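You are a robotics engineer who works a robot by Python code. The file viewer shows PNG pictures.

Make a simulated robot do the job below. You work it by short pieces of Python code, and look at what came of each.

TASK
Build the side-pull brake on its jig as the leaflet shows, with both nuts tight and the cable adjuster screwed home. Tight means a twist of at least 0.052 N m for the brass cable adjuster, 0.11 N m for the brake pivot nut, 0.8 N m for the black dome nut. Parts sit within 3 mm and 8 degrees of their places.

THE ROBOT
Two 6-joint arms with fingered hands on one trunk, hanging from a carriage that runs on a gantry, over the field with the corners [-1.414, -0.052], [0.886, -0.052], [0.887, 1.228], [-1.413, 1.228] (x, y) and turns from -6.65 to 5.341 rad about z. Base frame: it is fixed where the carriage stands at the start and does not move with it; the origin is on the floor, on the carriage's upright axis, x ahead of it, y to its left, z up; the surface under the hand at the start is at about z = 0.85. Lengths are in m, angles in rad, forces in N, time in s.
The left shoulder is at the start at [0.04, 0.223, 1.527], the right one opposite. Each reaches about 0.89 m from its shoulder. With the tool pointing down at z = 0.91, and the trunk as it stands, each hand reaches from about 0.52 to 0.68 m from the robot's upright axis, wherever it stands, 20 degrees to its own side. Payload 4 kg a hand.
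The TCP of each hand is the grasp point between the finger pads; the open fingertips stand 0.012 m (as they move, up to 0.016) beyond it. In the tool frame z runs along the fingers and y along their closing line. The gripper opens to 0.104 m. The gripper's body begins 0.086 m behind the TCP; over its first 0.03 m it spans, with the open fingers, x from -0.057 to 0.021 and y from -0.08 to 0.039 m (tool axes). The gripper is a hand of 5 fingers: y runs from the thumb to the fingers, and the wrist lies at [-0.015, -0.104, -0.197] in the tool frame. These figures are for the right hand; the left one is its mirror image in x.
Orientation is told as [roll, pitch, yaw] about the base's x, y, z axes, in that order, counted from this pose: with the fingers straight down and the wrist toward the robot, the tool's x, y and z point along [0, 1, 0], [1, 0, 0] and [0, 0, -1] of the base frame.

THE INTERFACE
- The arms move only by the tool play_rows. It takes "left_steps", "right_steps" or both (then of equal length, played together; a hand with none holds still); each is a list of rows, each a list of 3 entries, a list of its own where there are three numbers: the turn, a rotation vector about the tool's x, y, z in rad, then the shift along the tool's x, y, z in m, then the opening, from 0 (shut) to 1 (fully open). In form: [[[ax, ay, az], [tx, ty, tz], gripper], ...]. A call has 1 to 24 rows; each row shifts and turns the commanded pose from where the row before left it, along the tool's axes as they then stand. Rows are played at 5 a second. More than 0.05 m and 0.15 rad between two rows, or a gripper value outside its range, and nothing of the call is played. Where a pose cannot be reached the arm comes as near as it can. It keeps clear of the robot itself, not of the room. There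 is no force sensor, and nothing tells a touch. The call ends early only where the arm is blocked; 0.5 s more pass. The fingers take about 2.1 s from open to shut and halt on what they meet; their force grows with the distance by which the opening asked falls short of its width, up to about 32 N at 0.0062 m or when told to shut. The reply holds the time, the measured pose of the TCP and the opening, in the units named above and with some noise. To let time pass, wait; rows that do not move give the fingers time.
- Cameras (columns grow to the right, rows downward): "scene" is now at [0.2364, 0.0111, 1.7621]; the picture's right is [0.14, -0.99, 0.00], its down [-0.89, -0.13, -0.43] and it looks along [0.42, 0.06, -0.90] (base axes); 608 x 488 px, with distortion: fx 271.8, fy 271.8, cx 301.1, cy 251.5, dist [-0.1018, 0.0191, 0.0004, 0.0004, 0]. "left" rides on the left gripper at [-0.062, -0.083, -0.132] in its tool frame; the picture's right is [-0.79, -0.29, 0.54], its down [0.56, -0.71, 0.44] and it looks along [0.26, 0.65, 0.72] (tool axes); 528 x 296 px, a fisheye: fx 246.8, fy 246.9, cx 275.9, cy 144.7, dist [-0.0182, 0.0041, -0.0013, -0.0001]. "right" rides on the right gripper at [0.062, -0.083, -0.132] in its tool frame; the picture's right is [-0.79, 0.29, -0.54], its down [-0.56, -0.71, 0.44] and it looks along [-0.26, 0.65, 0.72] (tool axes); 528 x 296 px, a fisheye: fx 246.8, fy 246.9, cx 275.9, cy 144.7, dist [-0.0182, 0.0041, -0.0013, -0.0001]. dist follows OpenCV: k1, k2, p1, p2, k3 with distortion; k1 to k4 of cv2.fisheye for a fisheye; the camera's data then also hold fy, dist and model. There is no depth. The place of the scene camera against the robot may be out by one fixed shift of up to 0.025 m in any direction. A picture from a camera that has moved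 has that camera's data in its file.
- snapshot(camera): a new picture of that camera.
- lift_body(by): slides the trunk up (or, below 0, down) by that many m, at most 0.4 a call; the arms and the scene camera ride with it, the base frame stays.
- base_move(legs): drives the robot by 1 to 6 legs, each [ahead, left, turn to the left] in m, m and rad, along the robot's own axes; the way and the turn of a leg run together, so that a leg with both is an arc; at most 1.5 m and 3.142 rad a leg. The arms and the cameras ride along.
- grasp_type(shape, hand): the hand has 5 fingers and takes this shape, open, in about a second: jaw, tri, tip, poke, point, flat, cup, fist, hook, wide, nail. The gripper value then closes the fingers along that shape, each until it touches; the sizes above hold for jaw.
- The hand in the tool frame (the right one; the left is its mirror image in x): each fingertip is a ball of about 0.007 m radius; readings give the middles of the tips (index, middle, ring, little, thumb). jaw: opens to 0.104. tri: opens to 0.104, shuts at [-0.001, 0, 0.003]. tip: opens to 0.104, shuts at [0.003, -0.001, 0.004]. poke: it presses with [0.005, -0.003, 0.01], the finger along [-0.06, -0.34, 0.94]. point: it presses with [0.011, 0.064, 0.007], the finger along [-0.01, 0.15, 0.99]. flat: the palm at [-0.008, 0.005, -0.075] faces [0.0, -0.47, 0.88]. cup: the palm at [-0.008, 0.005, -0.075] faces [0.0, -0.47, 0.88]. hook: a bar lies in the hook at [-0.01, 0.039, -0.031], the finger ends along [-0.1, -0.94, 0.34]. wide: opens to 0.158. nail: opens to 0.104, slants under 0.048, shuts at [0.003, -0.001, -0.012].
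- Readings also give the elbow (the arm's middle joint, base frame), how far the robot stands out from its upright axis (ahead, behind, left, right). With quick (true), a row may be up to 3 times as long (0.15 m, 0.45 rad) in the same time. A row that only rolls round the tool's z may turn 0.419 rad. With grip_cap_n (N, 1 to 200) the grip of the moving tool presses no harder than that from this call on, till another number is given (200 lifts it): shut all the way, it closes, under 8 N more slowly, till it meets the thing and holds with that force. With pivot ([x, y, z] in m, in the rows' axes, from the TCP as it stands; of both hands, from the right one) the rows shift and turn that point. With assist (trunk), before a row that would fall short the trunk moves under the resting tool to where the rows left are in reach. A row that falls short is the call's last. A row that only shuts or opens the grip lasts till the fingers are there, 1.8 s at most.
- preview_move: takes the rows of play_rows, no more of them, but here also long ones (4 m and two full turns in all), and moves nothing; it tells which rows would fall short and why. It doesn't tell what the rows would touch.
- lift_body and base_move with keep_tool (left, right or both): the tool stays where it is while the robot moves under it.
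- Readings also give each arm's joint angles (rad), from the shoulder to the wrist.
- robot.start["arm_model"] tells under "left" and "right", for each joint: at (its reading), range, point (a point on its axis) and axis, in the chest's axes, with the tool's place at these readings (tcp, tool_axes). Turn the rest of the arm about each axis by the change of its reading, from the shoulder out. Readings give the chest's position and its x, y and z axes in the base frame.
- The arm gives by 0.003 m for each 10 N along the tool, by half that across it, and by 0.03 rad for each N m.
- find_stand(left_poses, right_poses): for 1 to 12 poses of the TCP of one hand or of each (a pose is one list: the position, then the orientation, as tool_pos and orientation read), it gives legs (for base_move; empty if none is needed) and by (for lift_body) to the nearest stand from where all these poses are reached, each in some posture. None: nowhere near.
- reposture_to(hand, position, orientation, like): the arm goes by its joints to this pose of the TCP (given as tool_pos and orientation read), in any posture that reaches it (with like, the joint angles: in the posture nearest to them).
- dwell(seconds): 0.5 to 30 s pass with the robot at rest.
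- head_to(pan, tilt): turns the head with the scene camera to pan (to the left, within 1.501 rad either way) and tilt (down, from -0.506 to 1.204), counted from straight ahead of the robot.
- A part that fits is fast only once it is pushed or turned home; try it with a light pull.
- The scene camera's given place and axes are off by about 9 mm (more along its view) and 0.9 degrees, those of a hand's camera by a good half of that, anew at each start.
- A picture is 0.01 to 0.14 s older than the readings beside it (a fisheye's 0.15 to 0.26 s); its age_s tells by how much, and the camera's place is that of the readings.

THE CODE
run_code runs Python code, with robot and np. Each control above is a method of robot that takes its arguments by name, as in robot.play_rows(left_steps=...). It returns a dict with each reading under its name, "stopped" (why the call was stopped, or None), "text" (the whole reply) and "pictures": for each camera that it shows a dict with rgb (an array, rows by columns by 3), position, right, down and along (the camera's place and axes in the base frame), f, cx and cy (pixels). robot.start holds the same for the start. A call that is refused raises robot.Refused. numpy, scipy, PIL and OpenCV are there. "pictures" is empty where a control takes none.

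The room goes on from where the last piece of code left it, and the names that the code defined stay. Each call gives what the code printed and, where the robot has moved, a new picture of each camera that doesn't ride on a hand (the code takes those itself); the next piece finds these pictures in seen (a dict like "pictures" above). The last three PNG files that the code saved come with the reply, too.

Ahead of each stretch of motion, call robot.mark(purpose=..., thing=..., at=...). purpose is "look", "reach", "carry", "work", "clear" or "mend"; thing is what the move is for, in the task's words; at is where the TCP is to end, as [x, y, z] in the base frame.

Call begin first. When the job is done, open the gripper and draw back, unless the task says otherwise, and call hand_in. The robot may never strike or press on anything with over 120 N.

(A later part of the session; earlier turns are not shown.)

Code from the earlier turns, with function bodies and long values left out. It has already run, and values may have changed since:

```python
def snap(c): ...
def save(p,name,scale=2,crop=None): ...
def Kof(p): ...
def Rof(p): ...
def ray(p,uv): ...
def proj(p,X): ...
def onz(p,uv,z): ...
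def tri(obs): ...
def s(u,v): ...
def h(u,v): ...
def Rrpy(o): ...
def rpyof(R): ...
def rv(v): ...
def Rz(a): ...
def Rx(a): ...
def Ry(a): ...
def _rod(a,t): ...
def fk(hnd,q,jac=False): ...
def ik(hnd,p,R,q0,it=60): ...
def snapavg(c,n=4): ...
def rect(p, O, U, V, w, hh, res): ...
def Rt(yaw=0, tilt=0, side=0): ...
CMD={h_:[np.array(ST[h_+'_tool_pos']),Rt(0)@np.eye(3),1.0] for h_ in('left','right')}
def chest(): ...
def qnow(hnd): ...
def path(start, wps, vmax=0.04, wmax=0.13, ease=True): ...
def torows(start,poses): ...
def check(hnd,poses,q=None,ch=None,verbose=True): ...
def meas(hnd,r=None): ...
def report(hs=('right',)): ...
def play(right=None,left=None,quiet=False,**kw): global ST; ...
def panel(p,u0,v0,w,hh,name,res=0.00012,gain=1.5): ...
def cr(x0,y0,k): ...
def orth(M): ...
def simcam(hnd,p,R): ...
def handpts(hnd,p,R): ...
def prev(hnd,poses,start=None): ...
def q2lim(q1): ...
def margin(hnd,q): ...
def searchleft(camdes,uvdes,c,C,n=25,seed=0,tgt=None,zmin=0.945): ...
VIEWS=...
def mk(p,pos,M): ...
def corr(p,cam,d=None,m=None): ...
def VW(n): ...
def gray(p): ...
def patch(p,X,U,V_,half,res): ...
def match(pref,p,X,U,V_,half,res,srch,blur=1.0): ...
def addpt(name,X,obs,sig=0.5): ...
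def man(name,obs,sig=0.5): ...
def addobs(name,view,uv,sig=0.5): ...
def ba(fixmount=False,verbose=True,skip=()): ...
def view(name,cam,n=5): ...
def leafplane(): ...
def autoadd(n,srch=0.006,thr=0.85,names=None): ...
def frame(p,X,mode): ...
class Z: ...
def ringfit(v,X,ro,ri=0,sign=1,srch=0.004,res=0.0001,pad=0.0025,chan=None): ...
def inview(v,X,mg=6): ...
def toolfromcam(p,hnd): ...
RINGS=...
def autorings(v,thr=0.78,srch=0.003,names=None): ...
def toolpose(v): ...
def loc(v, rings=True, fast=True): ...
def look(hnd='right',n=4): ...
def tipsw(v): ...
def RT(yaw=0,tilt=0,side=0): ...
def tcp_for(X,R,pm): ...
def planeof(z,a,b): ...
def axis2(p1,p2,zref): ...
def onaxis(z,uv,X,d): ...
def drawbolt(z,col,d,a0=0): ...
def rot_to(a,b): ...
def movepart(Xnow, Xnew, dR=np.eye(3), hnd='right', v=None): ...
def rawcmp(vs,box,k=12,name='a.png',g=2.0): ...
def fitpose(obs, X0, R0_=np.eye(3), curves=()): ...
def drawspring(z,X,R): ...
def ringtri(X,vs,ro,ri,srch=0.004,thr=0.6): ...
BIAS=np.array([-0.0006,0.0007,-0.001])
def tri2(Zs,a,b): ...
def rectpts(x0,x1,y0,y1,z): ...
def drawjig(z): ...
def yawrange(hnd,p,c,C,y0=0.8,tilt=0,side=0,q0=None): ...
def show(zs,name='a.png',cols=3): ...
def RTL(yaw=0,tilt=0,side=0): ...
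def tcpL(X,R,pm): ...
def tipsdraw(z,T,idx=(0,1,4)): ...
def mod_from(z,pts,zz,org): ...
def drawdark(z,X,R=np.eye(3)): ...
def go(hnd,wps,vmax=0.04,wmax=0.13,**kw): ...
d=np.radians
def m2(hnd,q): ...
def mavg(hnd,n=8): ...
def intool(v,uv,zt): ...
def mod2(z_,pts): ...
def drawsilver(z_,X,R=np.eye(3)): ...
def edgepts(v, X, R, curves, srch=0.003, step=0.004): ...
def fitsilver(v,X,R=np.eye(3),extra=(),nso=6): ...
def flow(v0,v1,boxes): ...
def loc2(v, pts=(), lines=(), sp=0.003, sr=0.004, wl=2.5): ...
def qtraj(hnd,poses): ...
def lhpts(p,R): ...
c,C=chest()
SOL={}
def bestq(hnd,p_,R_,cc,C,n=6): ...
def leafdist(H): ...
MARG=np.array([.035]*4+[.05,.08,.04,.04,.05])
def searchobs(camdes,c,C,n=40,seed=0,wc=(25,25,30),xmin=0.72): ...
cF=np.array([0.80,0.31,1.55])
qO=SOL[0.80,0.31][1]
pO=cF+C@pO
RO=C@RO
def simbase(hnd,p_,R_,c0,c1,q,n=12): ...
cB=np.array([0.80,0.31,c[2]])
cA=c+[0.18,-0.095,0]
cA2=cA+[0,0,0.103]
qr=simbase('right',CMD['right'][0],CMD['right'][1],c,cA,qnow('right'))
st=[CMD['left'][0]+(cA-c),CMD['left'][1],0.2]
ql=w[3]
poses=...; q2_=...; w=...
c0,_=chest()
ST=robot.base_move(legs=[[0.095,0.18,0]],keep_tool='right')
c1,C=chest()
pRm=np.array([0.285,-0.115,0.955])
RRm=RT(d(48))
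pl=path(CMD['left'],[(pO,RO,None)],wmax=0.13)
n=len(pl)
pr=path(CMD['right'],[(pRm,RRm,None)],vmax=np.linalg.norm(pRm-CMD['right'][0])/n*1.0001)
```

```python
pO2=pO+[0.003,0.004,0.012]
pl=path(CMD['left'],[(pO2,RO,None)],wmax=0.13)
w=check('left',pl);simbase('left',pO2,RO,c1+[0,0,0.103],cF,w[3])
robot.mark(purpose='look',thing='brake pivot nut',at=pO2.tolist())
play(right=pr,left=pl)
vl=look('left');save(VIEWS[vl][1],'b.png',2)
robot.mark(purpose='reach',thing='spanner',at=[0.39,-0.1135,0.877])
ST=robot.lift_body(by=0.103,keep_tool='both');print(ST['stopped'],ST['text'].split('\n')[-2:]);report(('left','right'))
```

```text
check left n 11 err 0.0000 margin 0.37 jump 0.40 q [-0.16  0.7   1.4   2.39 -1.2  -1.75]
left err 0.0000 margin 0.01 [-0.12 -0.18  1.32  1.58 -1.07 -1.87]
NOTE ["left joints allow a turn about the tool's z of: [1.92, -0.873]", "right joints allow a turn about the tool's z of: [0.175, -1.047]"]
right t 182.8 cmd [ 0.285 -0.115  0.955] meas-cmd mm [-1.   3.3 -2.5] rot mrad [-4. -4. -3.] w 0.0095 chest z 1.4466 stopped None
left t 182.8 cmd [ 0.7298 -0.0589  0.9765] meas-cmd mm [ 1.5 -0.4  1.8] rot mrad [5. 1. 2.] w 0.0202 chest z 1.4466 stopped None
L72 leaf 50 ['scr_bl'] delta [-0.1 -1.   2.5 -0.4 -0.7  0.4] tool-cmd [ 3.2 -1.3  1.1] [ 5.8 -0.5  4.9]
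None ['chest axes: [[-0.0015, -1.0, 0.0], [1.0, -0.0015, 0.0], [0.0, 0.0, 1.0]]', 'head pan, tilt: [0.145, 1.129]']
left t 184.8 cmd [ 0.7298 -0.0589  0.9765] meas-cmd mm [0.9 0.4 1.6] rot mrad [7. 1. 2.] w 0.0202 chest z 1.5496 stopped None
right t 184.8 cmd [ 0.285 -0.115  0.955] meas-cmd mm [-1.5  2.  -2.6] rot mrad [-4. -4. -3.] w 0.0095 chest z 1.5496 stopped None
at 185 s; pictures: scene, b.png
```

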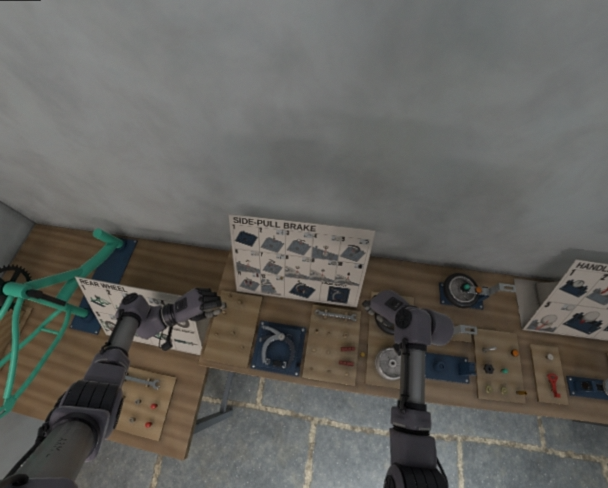

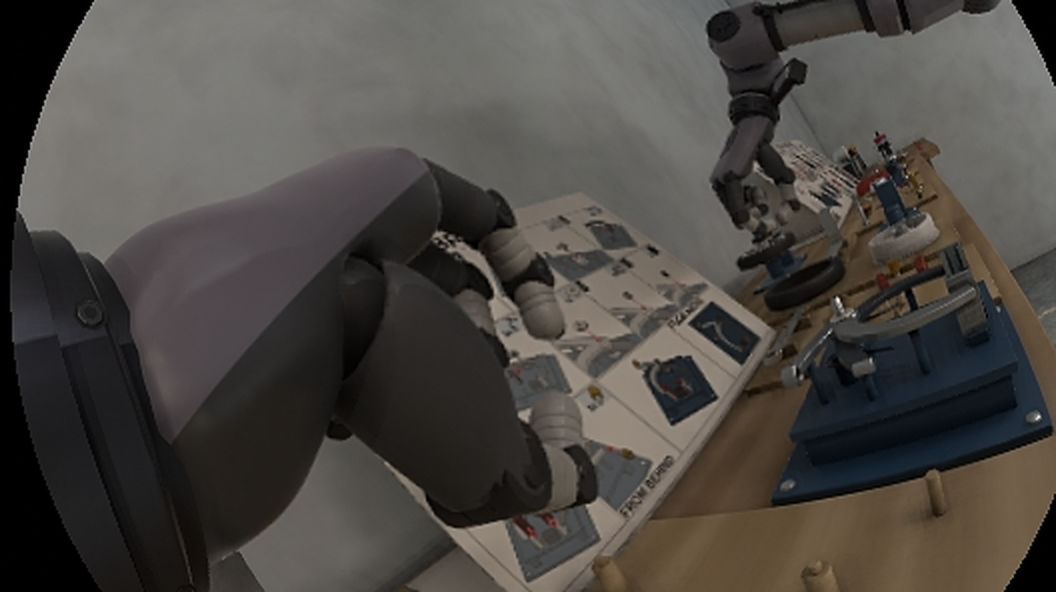

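```python
c1,C=chest()
ST=robot.base_move(legs=[[c1[1]-0.312,0.795-c1[0],0]],keep_tool='both');print(ST['stopped']);print(ST['text'])
report(('left','right'))
vl=look('left');vr=look('right');save(VIEWS[vr][1],'b.png',2)
```

```text
None
time_s: 192.5
left_tool_pos: [0.7346, -0.0588, 0.9772]
left_orientation: [-0.203, -0.895, -2.486]
left_width: 0.0202
left_shape: nail
left_fingertips: [[-0.0072, 0.016, -0.0123], [0.0094, -0.0041, -0.0475], [0.0262, -0.0072, -0.0554], [0.0423, -0.0093, -0.0618], [0.0004, -0.0186, -0.0133]]
left_joint angles: [-0.129, -0.168, 0.0, 1.344, 1.573, -1.065, -1.836]
left_elbow: [0.9644, 0.2852, 1.2118]
right_tool_pos: [0.2881, -0.1131, 0.9531]
right_orientation: [-0.003, -0.002, -0.73]
right_width: 0.0095
right_shape: nail
right_fingertips: [[0.0078, 0.0116, -0.0123], [-0.0104, -0.0036, -0.048], [-0.027, -0.0072, -0.0552], [-0.0427, -0.0101, -0.0617], [0.0006, -0.0125, -0.0124]]
right_joint angles: [0.202, 0.665, 0.0, 0.988, 1.346, -1.138, -1.436]
right_elbow: [0.365, 0.1883, 1.2881]
trunk travel left (down, up): [-0.722, 0.078]
robot x, y, heading: [0.8, 0.3106, -1.569]
stands out: [0.486, 0.094, 0.287, 0.657]
chest position: [0.7987, 0.312, 1.5494]
chest axes: [[0.0015, -1.0, 0.0], [1.0, 0.0015, -0.0002], [0.0002, 0.0, 1.0]]
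head pan, tilt: [0.145, 1.129]
left t 192.5 cmd [ 0.7298 -0.0589  0.9765] meas-cmd mm [4.8 0.1 0.7] rot mrad [7. 1. 4.] w 0.0202 chest z 1.5494 stopped None
right t 192.5 cmd [ 0.285 -0.115  0.955] meas-cmd mm [ 3.1  1.9 -1.9] rot mrad [-1. -1.  0.] w 0.0095 chest z 1.5494 stopped None
L73 leaf 52 ['scr_bl'] delta [-0.7 -0.5  0.8  0.  -0.1  0.5] tool-cmd [ 6.2 -0.6 -0.2] [7.9 0.4 5.5]
R74 leaf 30 ['scr_br', 'scr_fr'] delta [ 2.1  1.   0.3 -0.   0.7 -0.7] tool-cmd [ 3.4  2.8 -1.9] [-0.4 -3.3 -1.4]
at 193 s; pictures: scene, b.png
```

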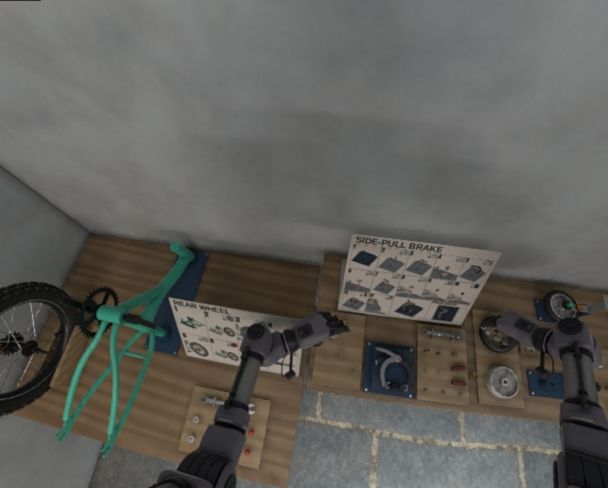

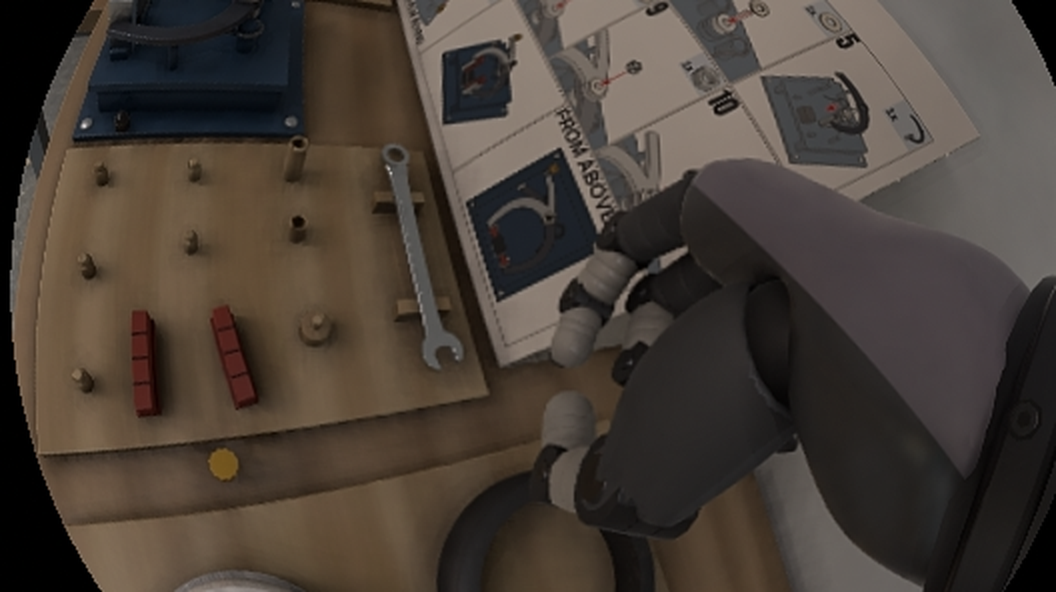

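```python
CMD['right'][0]=CMD['right'][0]+np.array([0.0033,0.002,-0.0015]);CMD['left'][0]=CMD['left'][0]+np.array([0.0048,0,0])
for v in (vr,vl):VIEWS[v][1]['cmd']=(CMD[VIEWS[v][0]][0].copy(),CMD[VIEWS[v][0]][1].copy())
print(autorings(vr,thr=0.6,srch=0.004));loc2(vr)
ZS=[Z(v,[0.395,-0.1135,0.871],0.075,'top',975) for v in (vr,'L71')]
show(ZS,'a.png',2)
show([Z(v,X,0.02,'side',480) for X in ([0.4547,-0.1135,0.87],[0.428,-0.11,0.865],[0.335,-0.1135,0.87]) for v in (vr,'L71','R52','L62')],'b.png',4)
```

```text
['scr_br', 'scr_fr', 'ring']
R74 res {'scr_br': [-0.1, -0.1], 'scr_fr': [0.1, -0.1], 'ring': [-0.1, 0.2]} [] lf rms 0.19
delta [ 1.   0.5 -1.1 -0.   1.4 -0.9] tool-cmd [ 0.1  1.3 -0.6] [-1.5 -3.8 -2.8]
at 193 s; pictures: a.png, b.png
```

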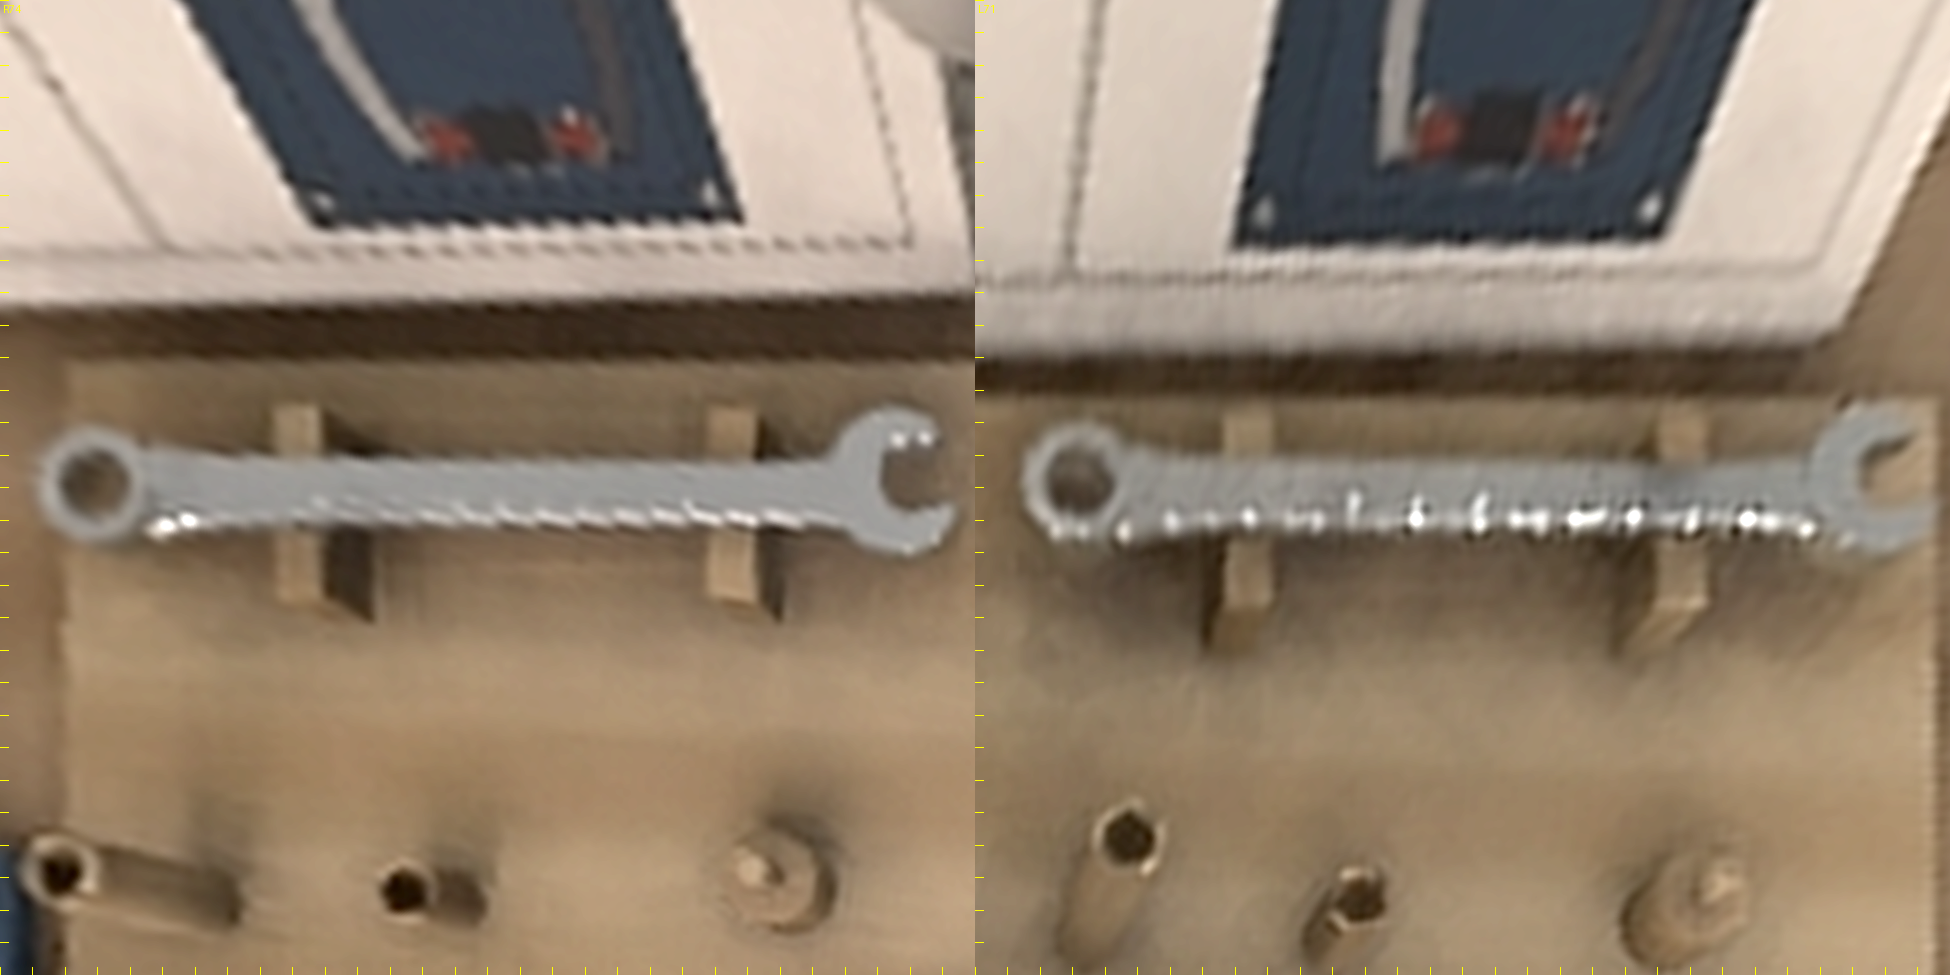

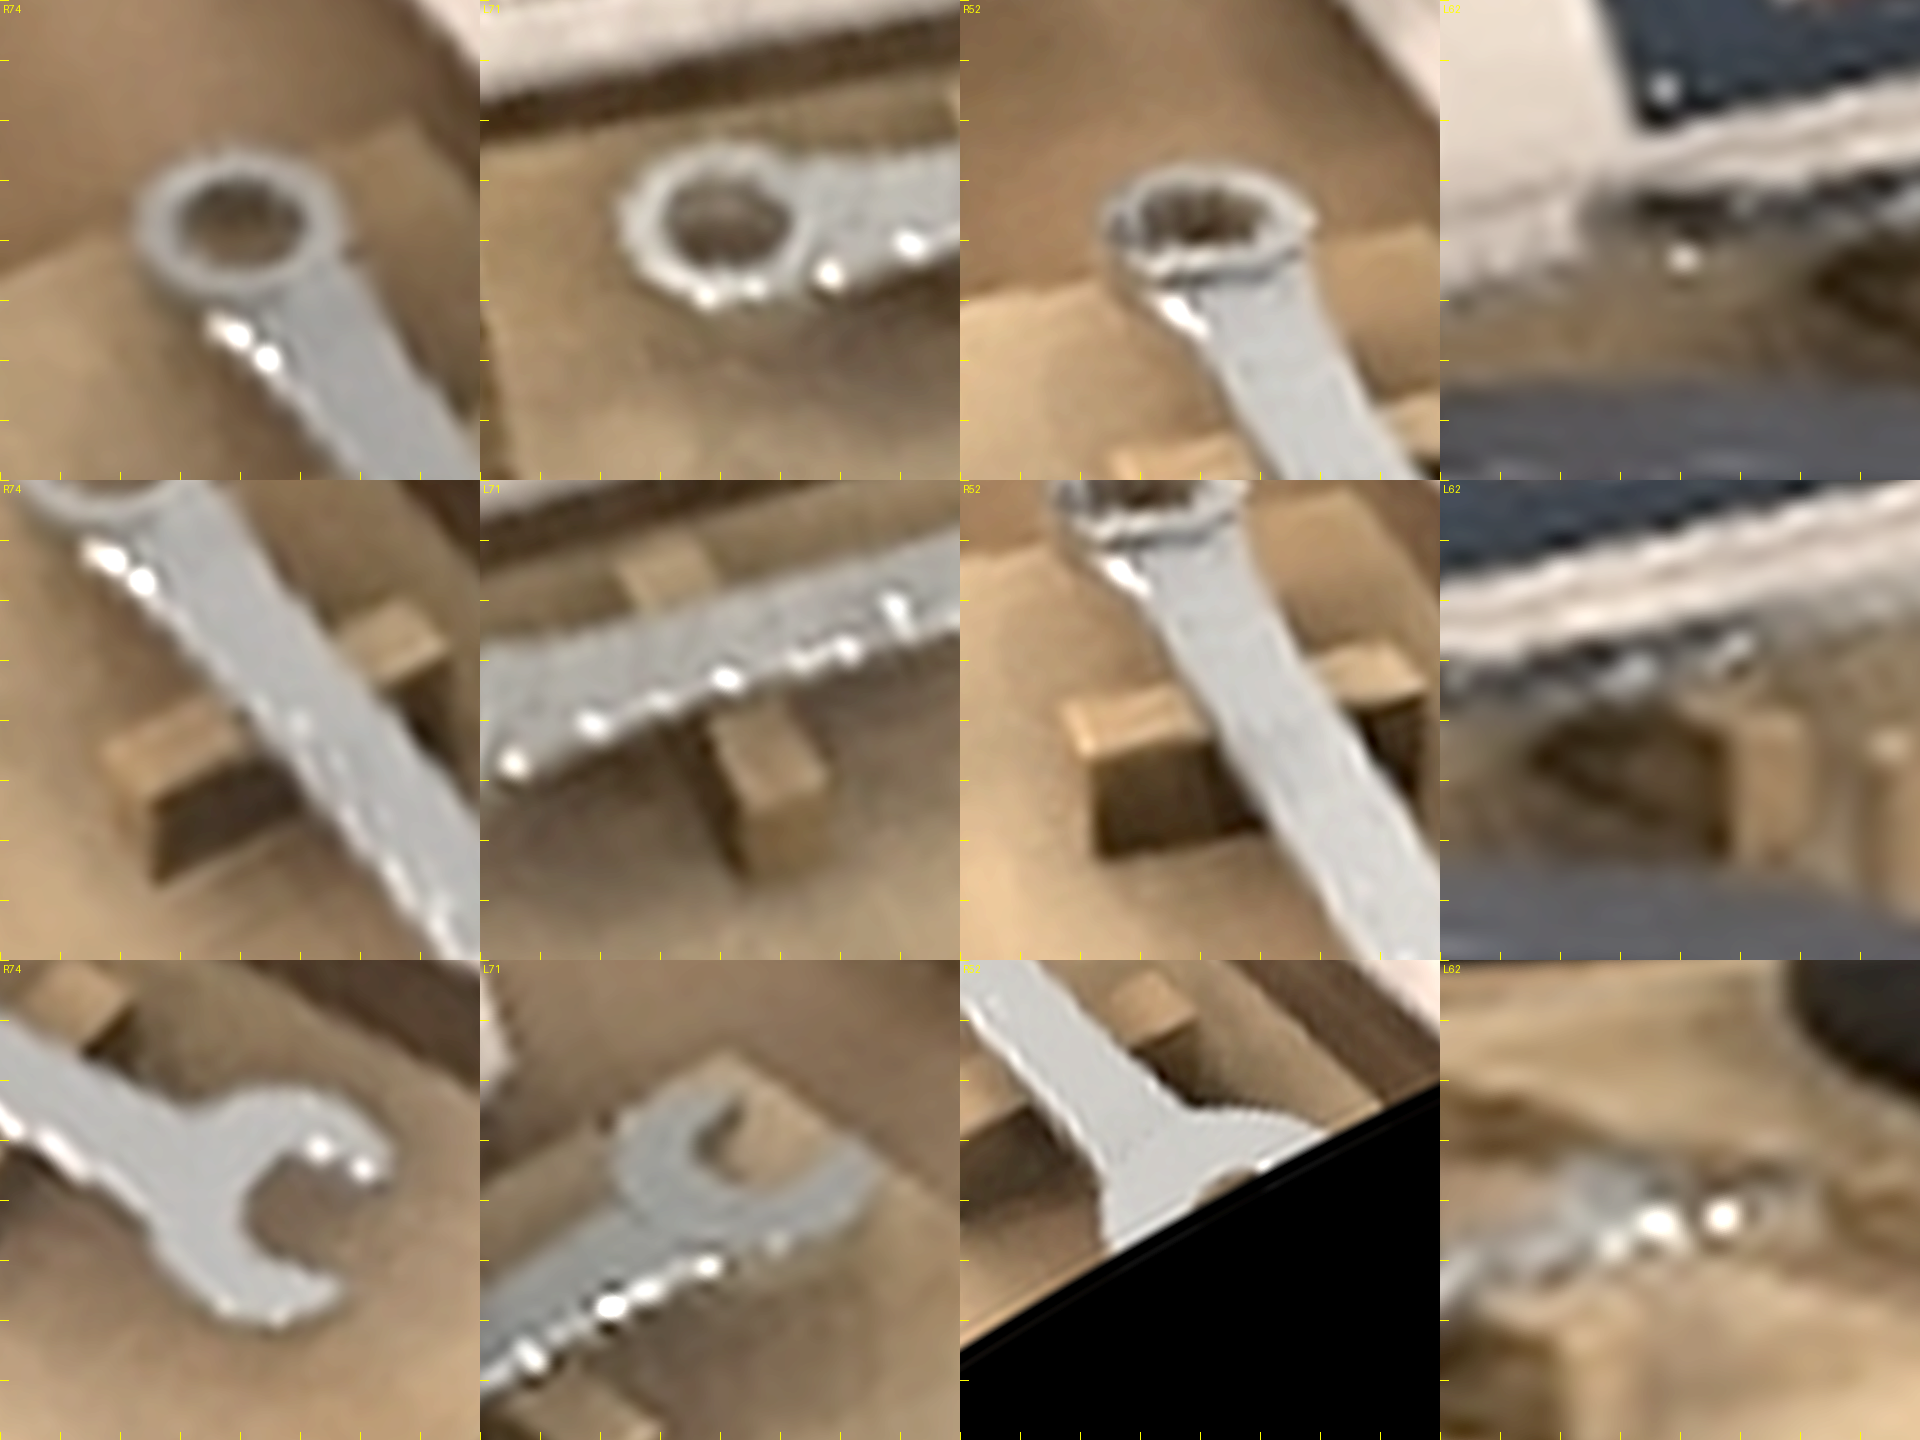

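```python
tri2(ZS,(325,602),(1272,603));tri2(ZS,(278,600),(1224,603));tri2(ZS,(756,601),(1707,600));tri2(ZS,(709,598),(1659,600))
print('ring',tri2(ZS,(95,482),(1079,480)))
print('jaw tip',tri2(ZS,(953,508),(1932,508)),tri2(ZS,(938,432),(1913,428)))
print(VW(vr)['position'],VW('L71')['position'])
for zz in (0.869,0.870,0.871):
    print(zz,[onz(ZS[0].p,ZS[0].uv(*u),zz).round(4).tolist() for u in ((400,458),(700,460),(400,526),(700,528))],[onz(ZS[1].p,ZS[1].uv(*u),zz).round(4).tolist() for u in ((400,460),(400,535))])
```

```text
tri [ 0.4229 -0.0979  0.8674] [array([ 0.4, -0.3]), array([0.4, 0.3])]
tri [ 0.4304 -0.0982  0.8672] [array([ 0.3, -0.2]), array([0.3, 0.3])]
tri [ 0.3553 -0.0979  0.8679] [array([ 0.5, -0.3]), array([0.4, 0.3])]
tri [ 0.3626 -0.0983  0.8676] [array([ 0.4, -0.2]), array([0.3, 0.2])]
tri [ 0.4543 -0.1137  0.8722] [array([-0.,  0.]), array([-0., -0.])]
ring [ 0.4543 -0.1137  0.8722]
tri [ 0.3232 -0.11    0.8715] [array([-0.1,  0. ]), array([-0.1, -0. ])]
tri [ 0.3258 -0.1223  0.8711] [array([ 0.2, -0.1]), array([0.2, 0.1])]
jaw tip [ 0.3232 -0.11    0.8715] [ 0.3258 -0.1223  0.8711]
[ 0.2682 -0.0101  1.0841] [0.5002 0.0703 1.0811]
0.869 [[0.4098, -0.1191, 0.869], [0.3632, -0.1187, 0.869], [0.4098, -0.1085, 0.869], [0.3632, -0.1082, 0.869]] [[0.4076, -0.1195, 0.869], [0.4076, -0.1079, 0.869]]
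0.87 [[0.4091, -0.1185, 0.87], [0.3627, -0.1182, 0.87], [0.4091, -0.108, 0.87], [0.3627, -0.1077, 0.87]] [[0.408, -0.1186, 0.87], [0.408, -0.107, 0.87]]
0.871 [[0.4085, -0.118, 0.871], [0.3623, -0.1177, 0.871], [0.4085, -0.1076, 0.871], [0.3623, -0.1073, 0.871]] [[0.4085, -0.1177, 0.871], [0.4085, -0.1062, 0.871]]
at 193 s; pictures: none, as the robot has not moved
```

```python
Rsp=RT(0,d(2.5));PMs=np.array([-0.0013,0.0005,0.0047]);Xs=np.array([0.3885,-0.1137,0.869])
GS=tcp_for(Xs,Rsp,PMs);print(GS,BIAS)
robot.mark(purpose='reach',thing='spanner',at=GS.tolist())
ST=robot.grasp_type(shape='tri',hand='right');CMD['right'][2]=1.0
wps=[(GS+[-0.015,0.005,0.055],Rsp,0.3,0.016),(GS+[0,0,0.02],None,0.2,0.018)]
poses=path(CMD['right'],wps);print(len(poses),prev('right',poses));check('right',poses)
go('right',wps,grip_cap_n=10)
vr=look('right');vl=look('left');print(autorings(vr,thr=0.6,srch=0.004));loc2(vr)
def drawspan(z_,X,R=np.eye(3)):
    # X: ring centre at the handle's mid plane; R: turn from the pose on the rests
    for dz in (0.00325,-0.00325):z_.circ(X+R@[0,0,dz],0.0085,R=R,col=(0,255,0) if dz>0 else (255,0,255))
    z_.circ(X+R@[0,0,0.00325],0.0054,R=R)
    for dz in (0.00175,-0.00175):
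        for dy in (-0.0042,0.0042):z_.line(X+np.array([[-0.025,dy,dz],[-0.105,dy,dz]])@R.T,(0,255,0) if dz>0 else (255,0,255))
    z_.dot(X+np.array([[-0.1311,0.0037,0.002],[-0.1285,-0.0086,0.002]])@R.T)
    return z_
SR=np.array([0.4543,-0.1137,0.869])
T=tipsw(vr)
zs=[tipsdraw(drawspan(Z(vr,[0.415,-0.1137,0.875],0.055,'side',975),SR),T),tipsdraw(drawspan(Z(vl,[0.39,-0.1137,0.88],0.04,'side',975),SR),T)]
show(zs,'a.png',2)
```

```text
[ 0.3904 -0.1137  0.8747] [-0.0006  0.0007 -0.001 ]
10 every row is in reach
check right n 10 err 0.0000 margin 0.50 jump 0.21 q [-0.1   0.31  1.32  0.43 -0.55 -0.15]
NOTE ["right joints allow a turn about the tool's z of: [2.618, -1.571]"]
right t 196.2 cmd [ 0.3904 -0.1137  0.8947] meas-cmd mm [ 0.1 -1.3  0.7] rot mrad [ 1. -4.  3.] w 0.0215 chest z 1.5494 stopped None
R75 leaf 18 ['scr_br'] delta [-0.4  0.  -0.9 -0.5 -0.9 -0.6] tool-cmd [-0.1 -0.4  0.4] [ 0.9 -3.6  3.1]
L74 leaf 52 ['scr_bl'] delta [-0.5 -0.2 -0.1 -0.4 -0.2  0.5] tool-cmd [ 1.2 -0.5 -0.2] [8.1 0.5 4.8]
['scr_br', 'ring']
R75 res {'scr_br': [0.2, 0.2], 'ring': [-0.5, -0.5]} [] lf rms 0.38
delta [-1.  -0.6 -0.8 -0.5 -1.  -0.9] tool-cmd [ 0.1 -0.5  0.1] [ 0.3 -4.2  3.2]
at 196 s; pictures: scene, a.png
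```

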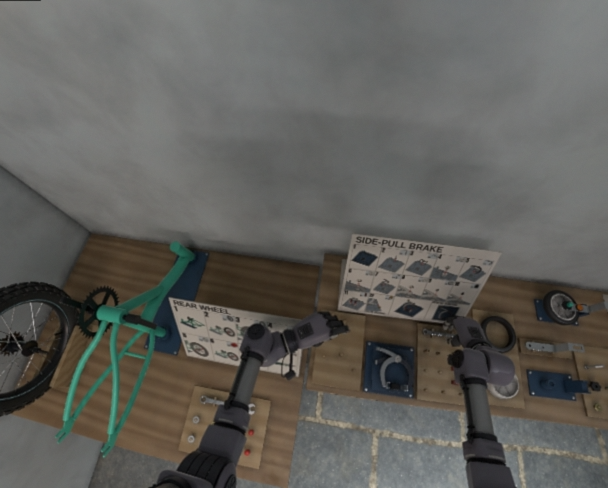

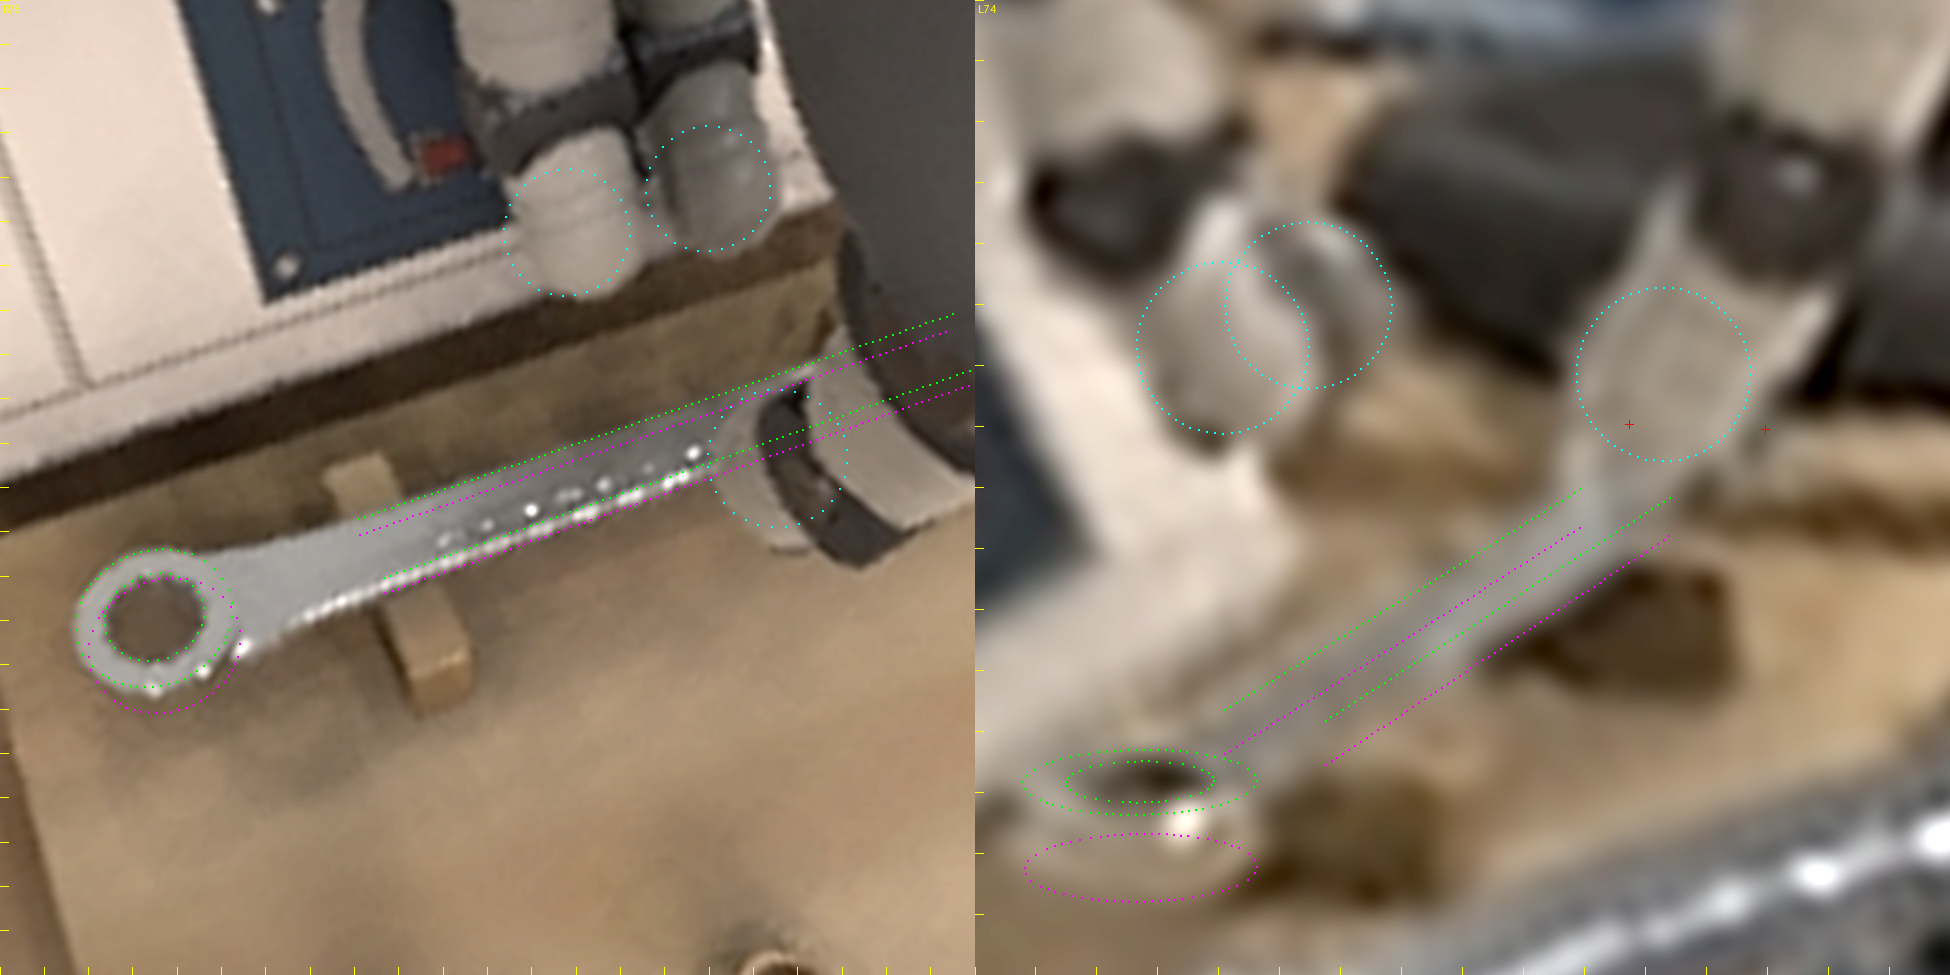

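```python
def zat(z_,uv,X):
    p=z_.p;r=ray(p,z_.uv(*uv));o=p['position'];t=((np.array(X)-o)[:2]@r[:2])/(r[:2]@r[:2]);return o[2]+t*r[2]
print('index nail bottom z',zat(zs[1],(1215-975,456),T[0]),'reading',T[0][2],'thumb DIP z',zat(zs[1],(1790-975,200),T[4]+[0,0.012,0]),T[4][2])
pp,RR=toolpose(vr)
G=CMD['right'][0]+(Xs-(pp+RR@PMs))+[0,0,-0.0005];print(G)
go('right',[(G+[0,0,0.008],None,None,0.012),(G,None,None,0.004)])
vr=look('right');vl=look('left');print(autorings(vr,thr=0.6,srch=0.004));loc2(vr)
T=tipsw(vr);print(T[[0,1,4]])
zs=[tipsdraw(drawspan(Z(vr,[0.40,-0.1137,0.87],0.035,'side',975),SR),T),tipsdraw(drawspan(Z(vl,[0.39,-0.1137,0.875],0.04,'side',975),SR),T)]
show(zs,'a.png',2)
```

```text
index nail bottom z 0.8828953146242858 reading 0.8919323660496657 thumb DIP z 0.9060841405637873 0.8909749407961298
[ 0.3897 -0.1124  0.873 ]
NOTE ["right joints allow a turn about the tool's z of: [2.269, -1.222]"]
right t 197.4 cmd [ 0.3897 -0.1124  0.873 ] meas-cmd mm [ 1.2 -0.5  0.8] rot mrad [ 1. -6.  3.] w 0.0215 chest z 1.5494 stopped None
R76 leaf 12 ['scr_br'] delta [-1.4 -0.3 -2.1 -0.4  0.5  1.8] tool-cmd [ 0.4 -1.1  2. ] [-1.2 -2.4  2.2]
L75 leaf 51 ['scr_bl'] delta [-0.7 -0.1 -0.3 -0.4 -0.1  0.7] tool-cmd [ 1.3 -0.4 -0.1] [8.  0.3 4.5]
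['scr_br', 'ring']
R76 res {'scr_br': [0.0, 0.1], 'ring': [-0.5, -0.7]} [] lf rms 0.71
delta [-0.6 -0.5 -2.3 -0.3  0.5  2.1] tool-cmd [ 0.5 -1.   2.2] [-0.3 -2.6  2.1]
[[ 0.3978 -0.1308  0.8724]
 [ 0.3803 -0.1306  0.8726]
 [ 0.3902 -0.0954  0.8714]]
at 197 s; pictures: scene, a.png
```

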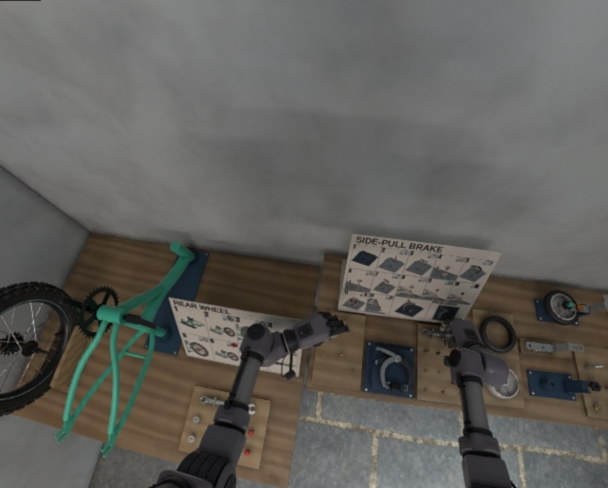

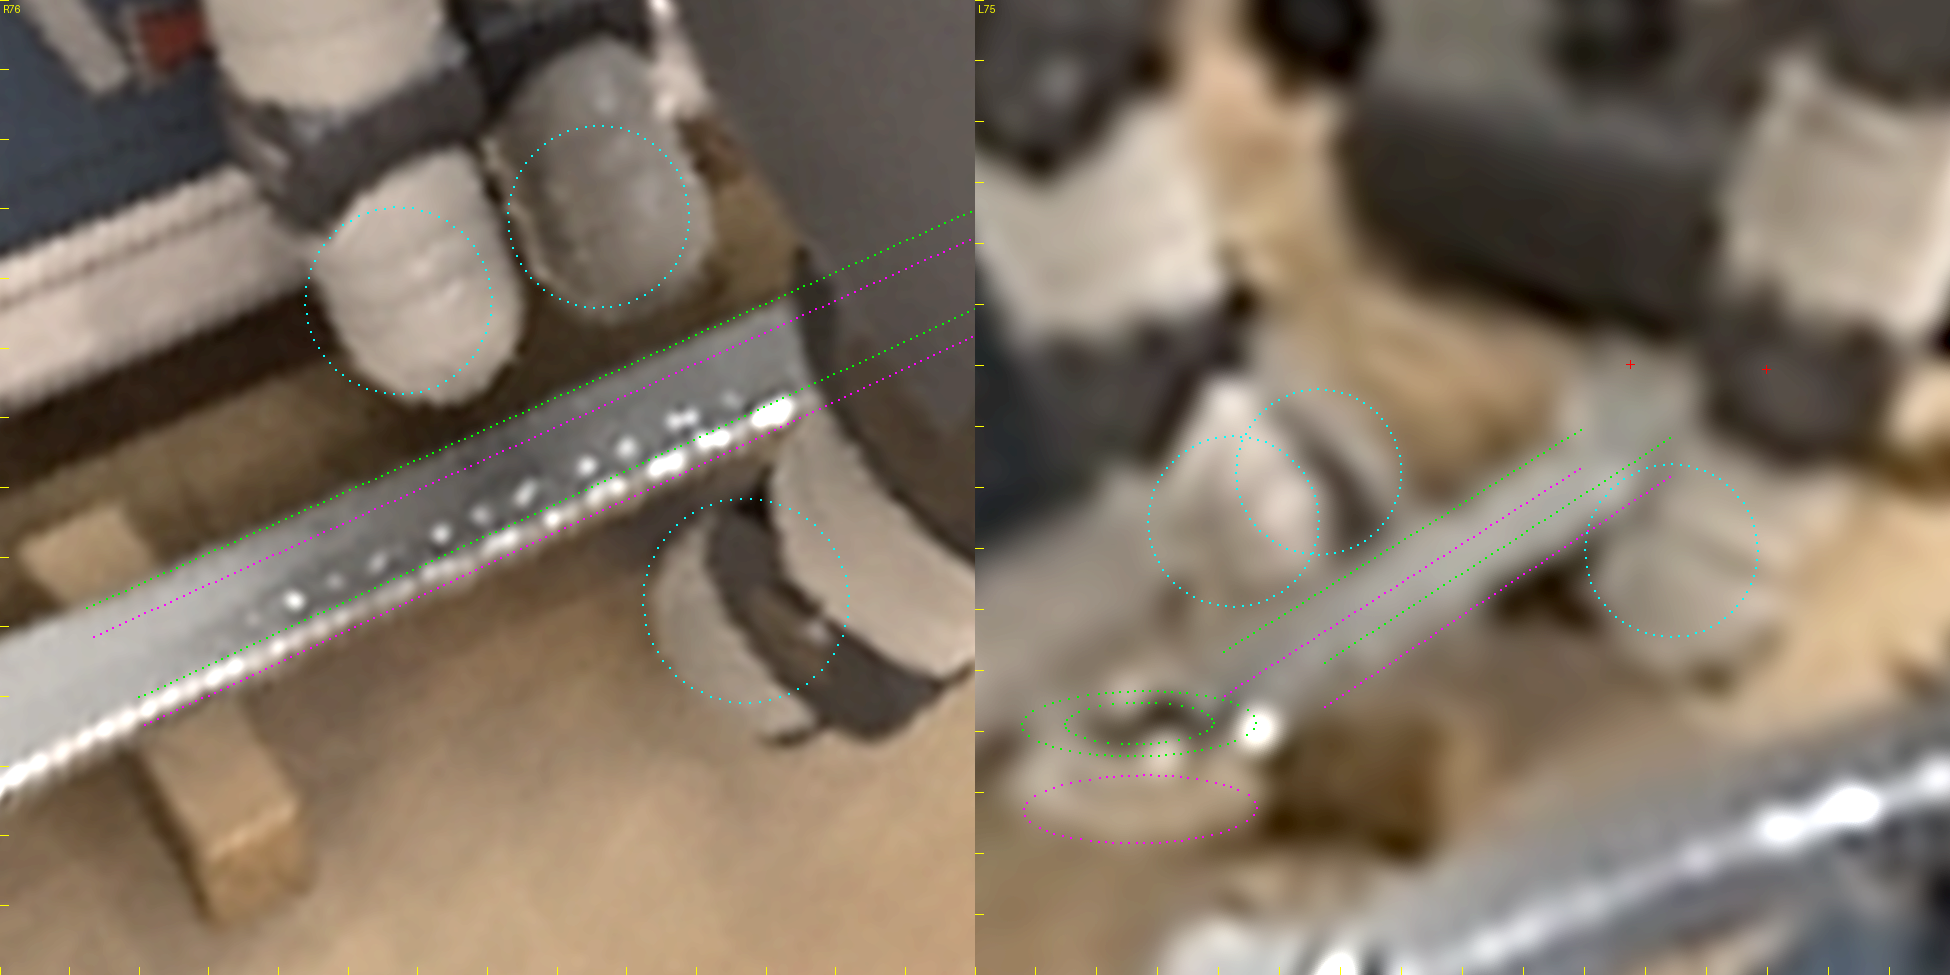

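```python
G=CMD['right'][0]+np.array([0,-0.0004,-0.0016]);Rsp=RT(0,d(1.2))
play(right=[(G,Rsp,0.2),(G,Rsp,0.04),(G,Rsp,0.04)],grip_cap_n=10);print(ST['right_fingertips'])
GSP=[G.copy(),Rsp.copy()]
vr0=look('right');vl0=look('left')
robot.mark(purpose='carry',thing='spanner',at=[0.63,-0.09,0.865])
go('right',[(G+[0,0,0.008],None,None,0.004),(G+[0,0.004,0.03],None,None,0.012)]);print(ST['right_fingertips'])
RINGS.pop('ring',None)
vr=look('right');vl=look('left')
dS=np.array([0,0.004,0.03])
zs=[drawspan(Z(vr0,[0.41,-0.1137,0.87],0.055,'side',650),SR),drawspan(Z(vl0,[0.39,-0.1137,0.875],0.04,'side',650),SR),drawspan(Z(vr,np.array([0.41,-0.1137,0.87])+dS,0.055,'side',650),SR+dS),drawspan(Z(vl,np.array([0.39,-0.1137,0.875])+dS,0.04,'side',650),SR+dS)]
show(zs,'a.png',2);rawcmp(['R76',vr0,vr],(150,140,310,260),k=4,name='b.png',g=1.5)
```

```text
NOTE ["right joints allow a turn about the tool's z of: [2.269, -1.222]"]
right t 199.2 cmd [ 0.3897 -0.1128  0.8714] meas-cmd mm [-0.6 -1.2 -1.1] rot mrad [-6. -1.  5.] w 0.0056 chest z 1.5494 stopped None
[[0.0063, 0.0075, 0.0034], [-0.0093, 0.0058, 0.0024], [-0.0254, -0.0077, -0.0574], [-0.0421, -0.0104, -0.0642], [0.0004, -0.0071, 0.0005]]
R77 leaf 12 ['scr_br'] delta [ 1.2  0.6  0.2 -0.6  0.3 -1.1] tool-cmd [ 0.2 -0.7 -0.7] [-4.2  0.1  0.9]
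L76 leaf 51 ['scr_bl'] delta [-0.6 -0.2 -0.3 -0.4 -0.1  0.6] tool-cmd [ 1.2 -0.3 -0.1] [8.2 0.5 4.3]
NOTE ["right joints allow a turn about the tool's z of: [2.618, -1.571]"]
right t 200.5 cmd [ 0.3897 -0.1088  0.9014] meas-cmd mm [1.5 0.7 1.9] rot mrad [-6. -1.  5.] w 0.0039 chest z 1.5494 stopped None
[[0.0063, 0.0075, 0.0034], [-0.01, 0.007, 0.0028], [-0.0262, -0.006, -0.0599], [-0.0421, -0.0091, -0.0656], [-0.0005, -0.0064, 0.0029]]
R78 leaf 17 ['scr_br'] delta [-0.2  0.7  0.3 -0.2 -0.7 -0.7] tool-cmd [ 0.8 -1.2  0.2] [-6.8  0.8  1.8]
L77 leaf 52 ['scr_bl'] delta [-0.2  0.2 -0.2 -0.6  0.1  0.7] tool-cmd [ 1.1 -0.2 -0.1] [8.6 0.9 4.2]
at 200 s; pictures: scene, a.png, b.png
```

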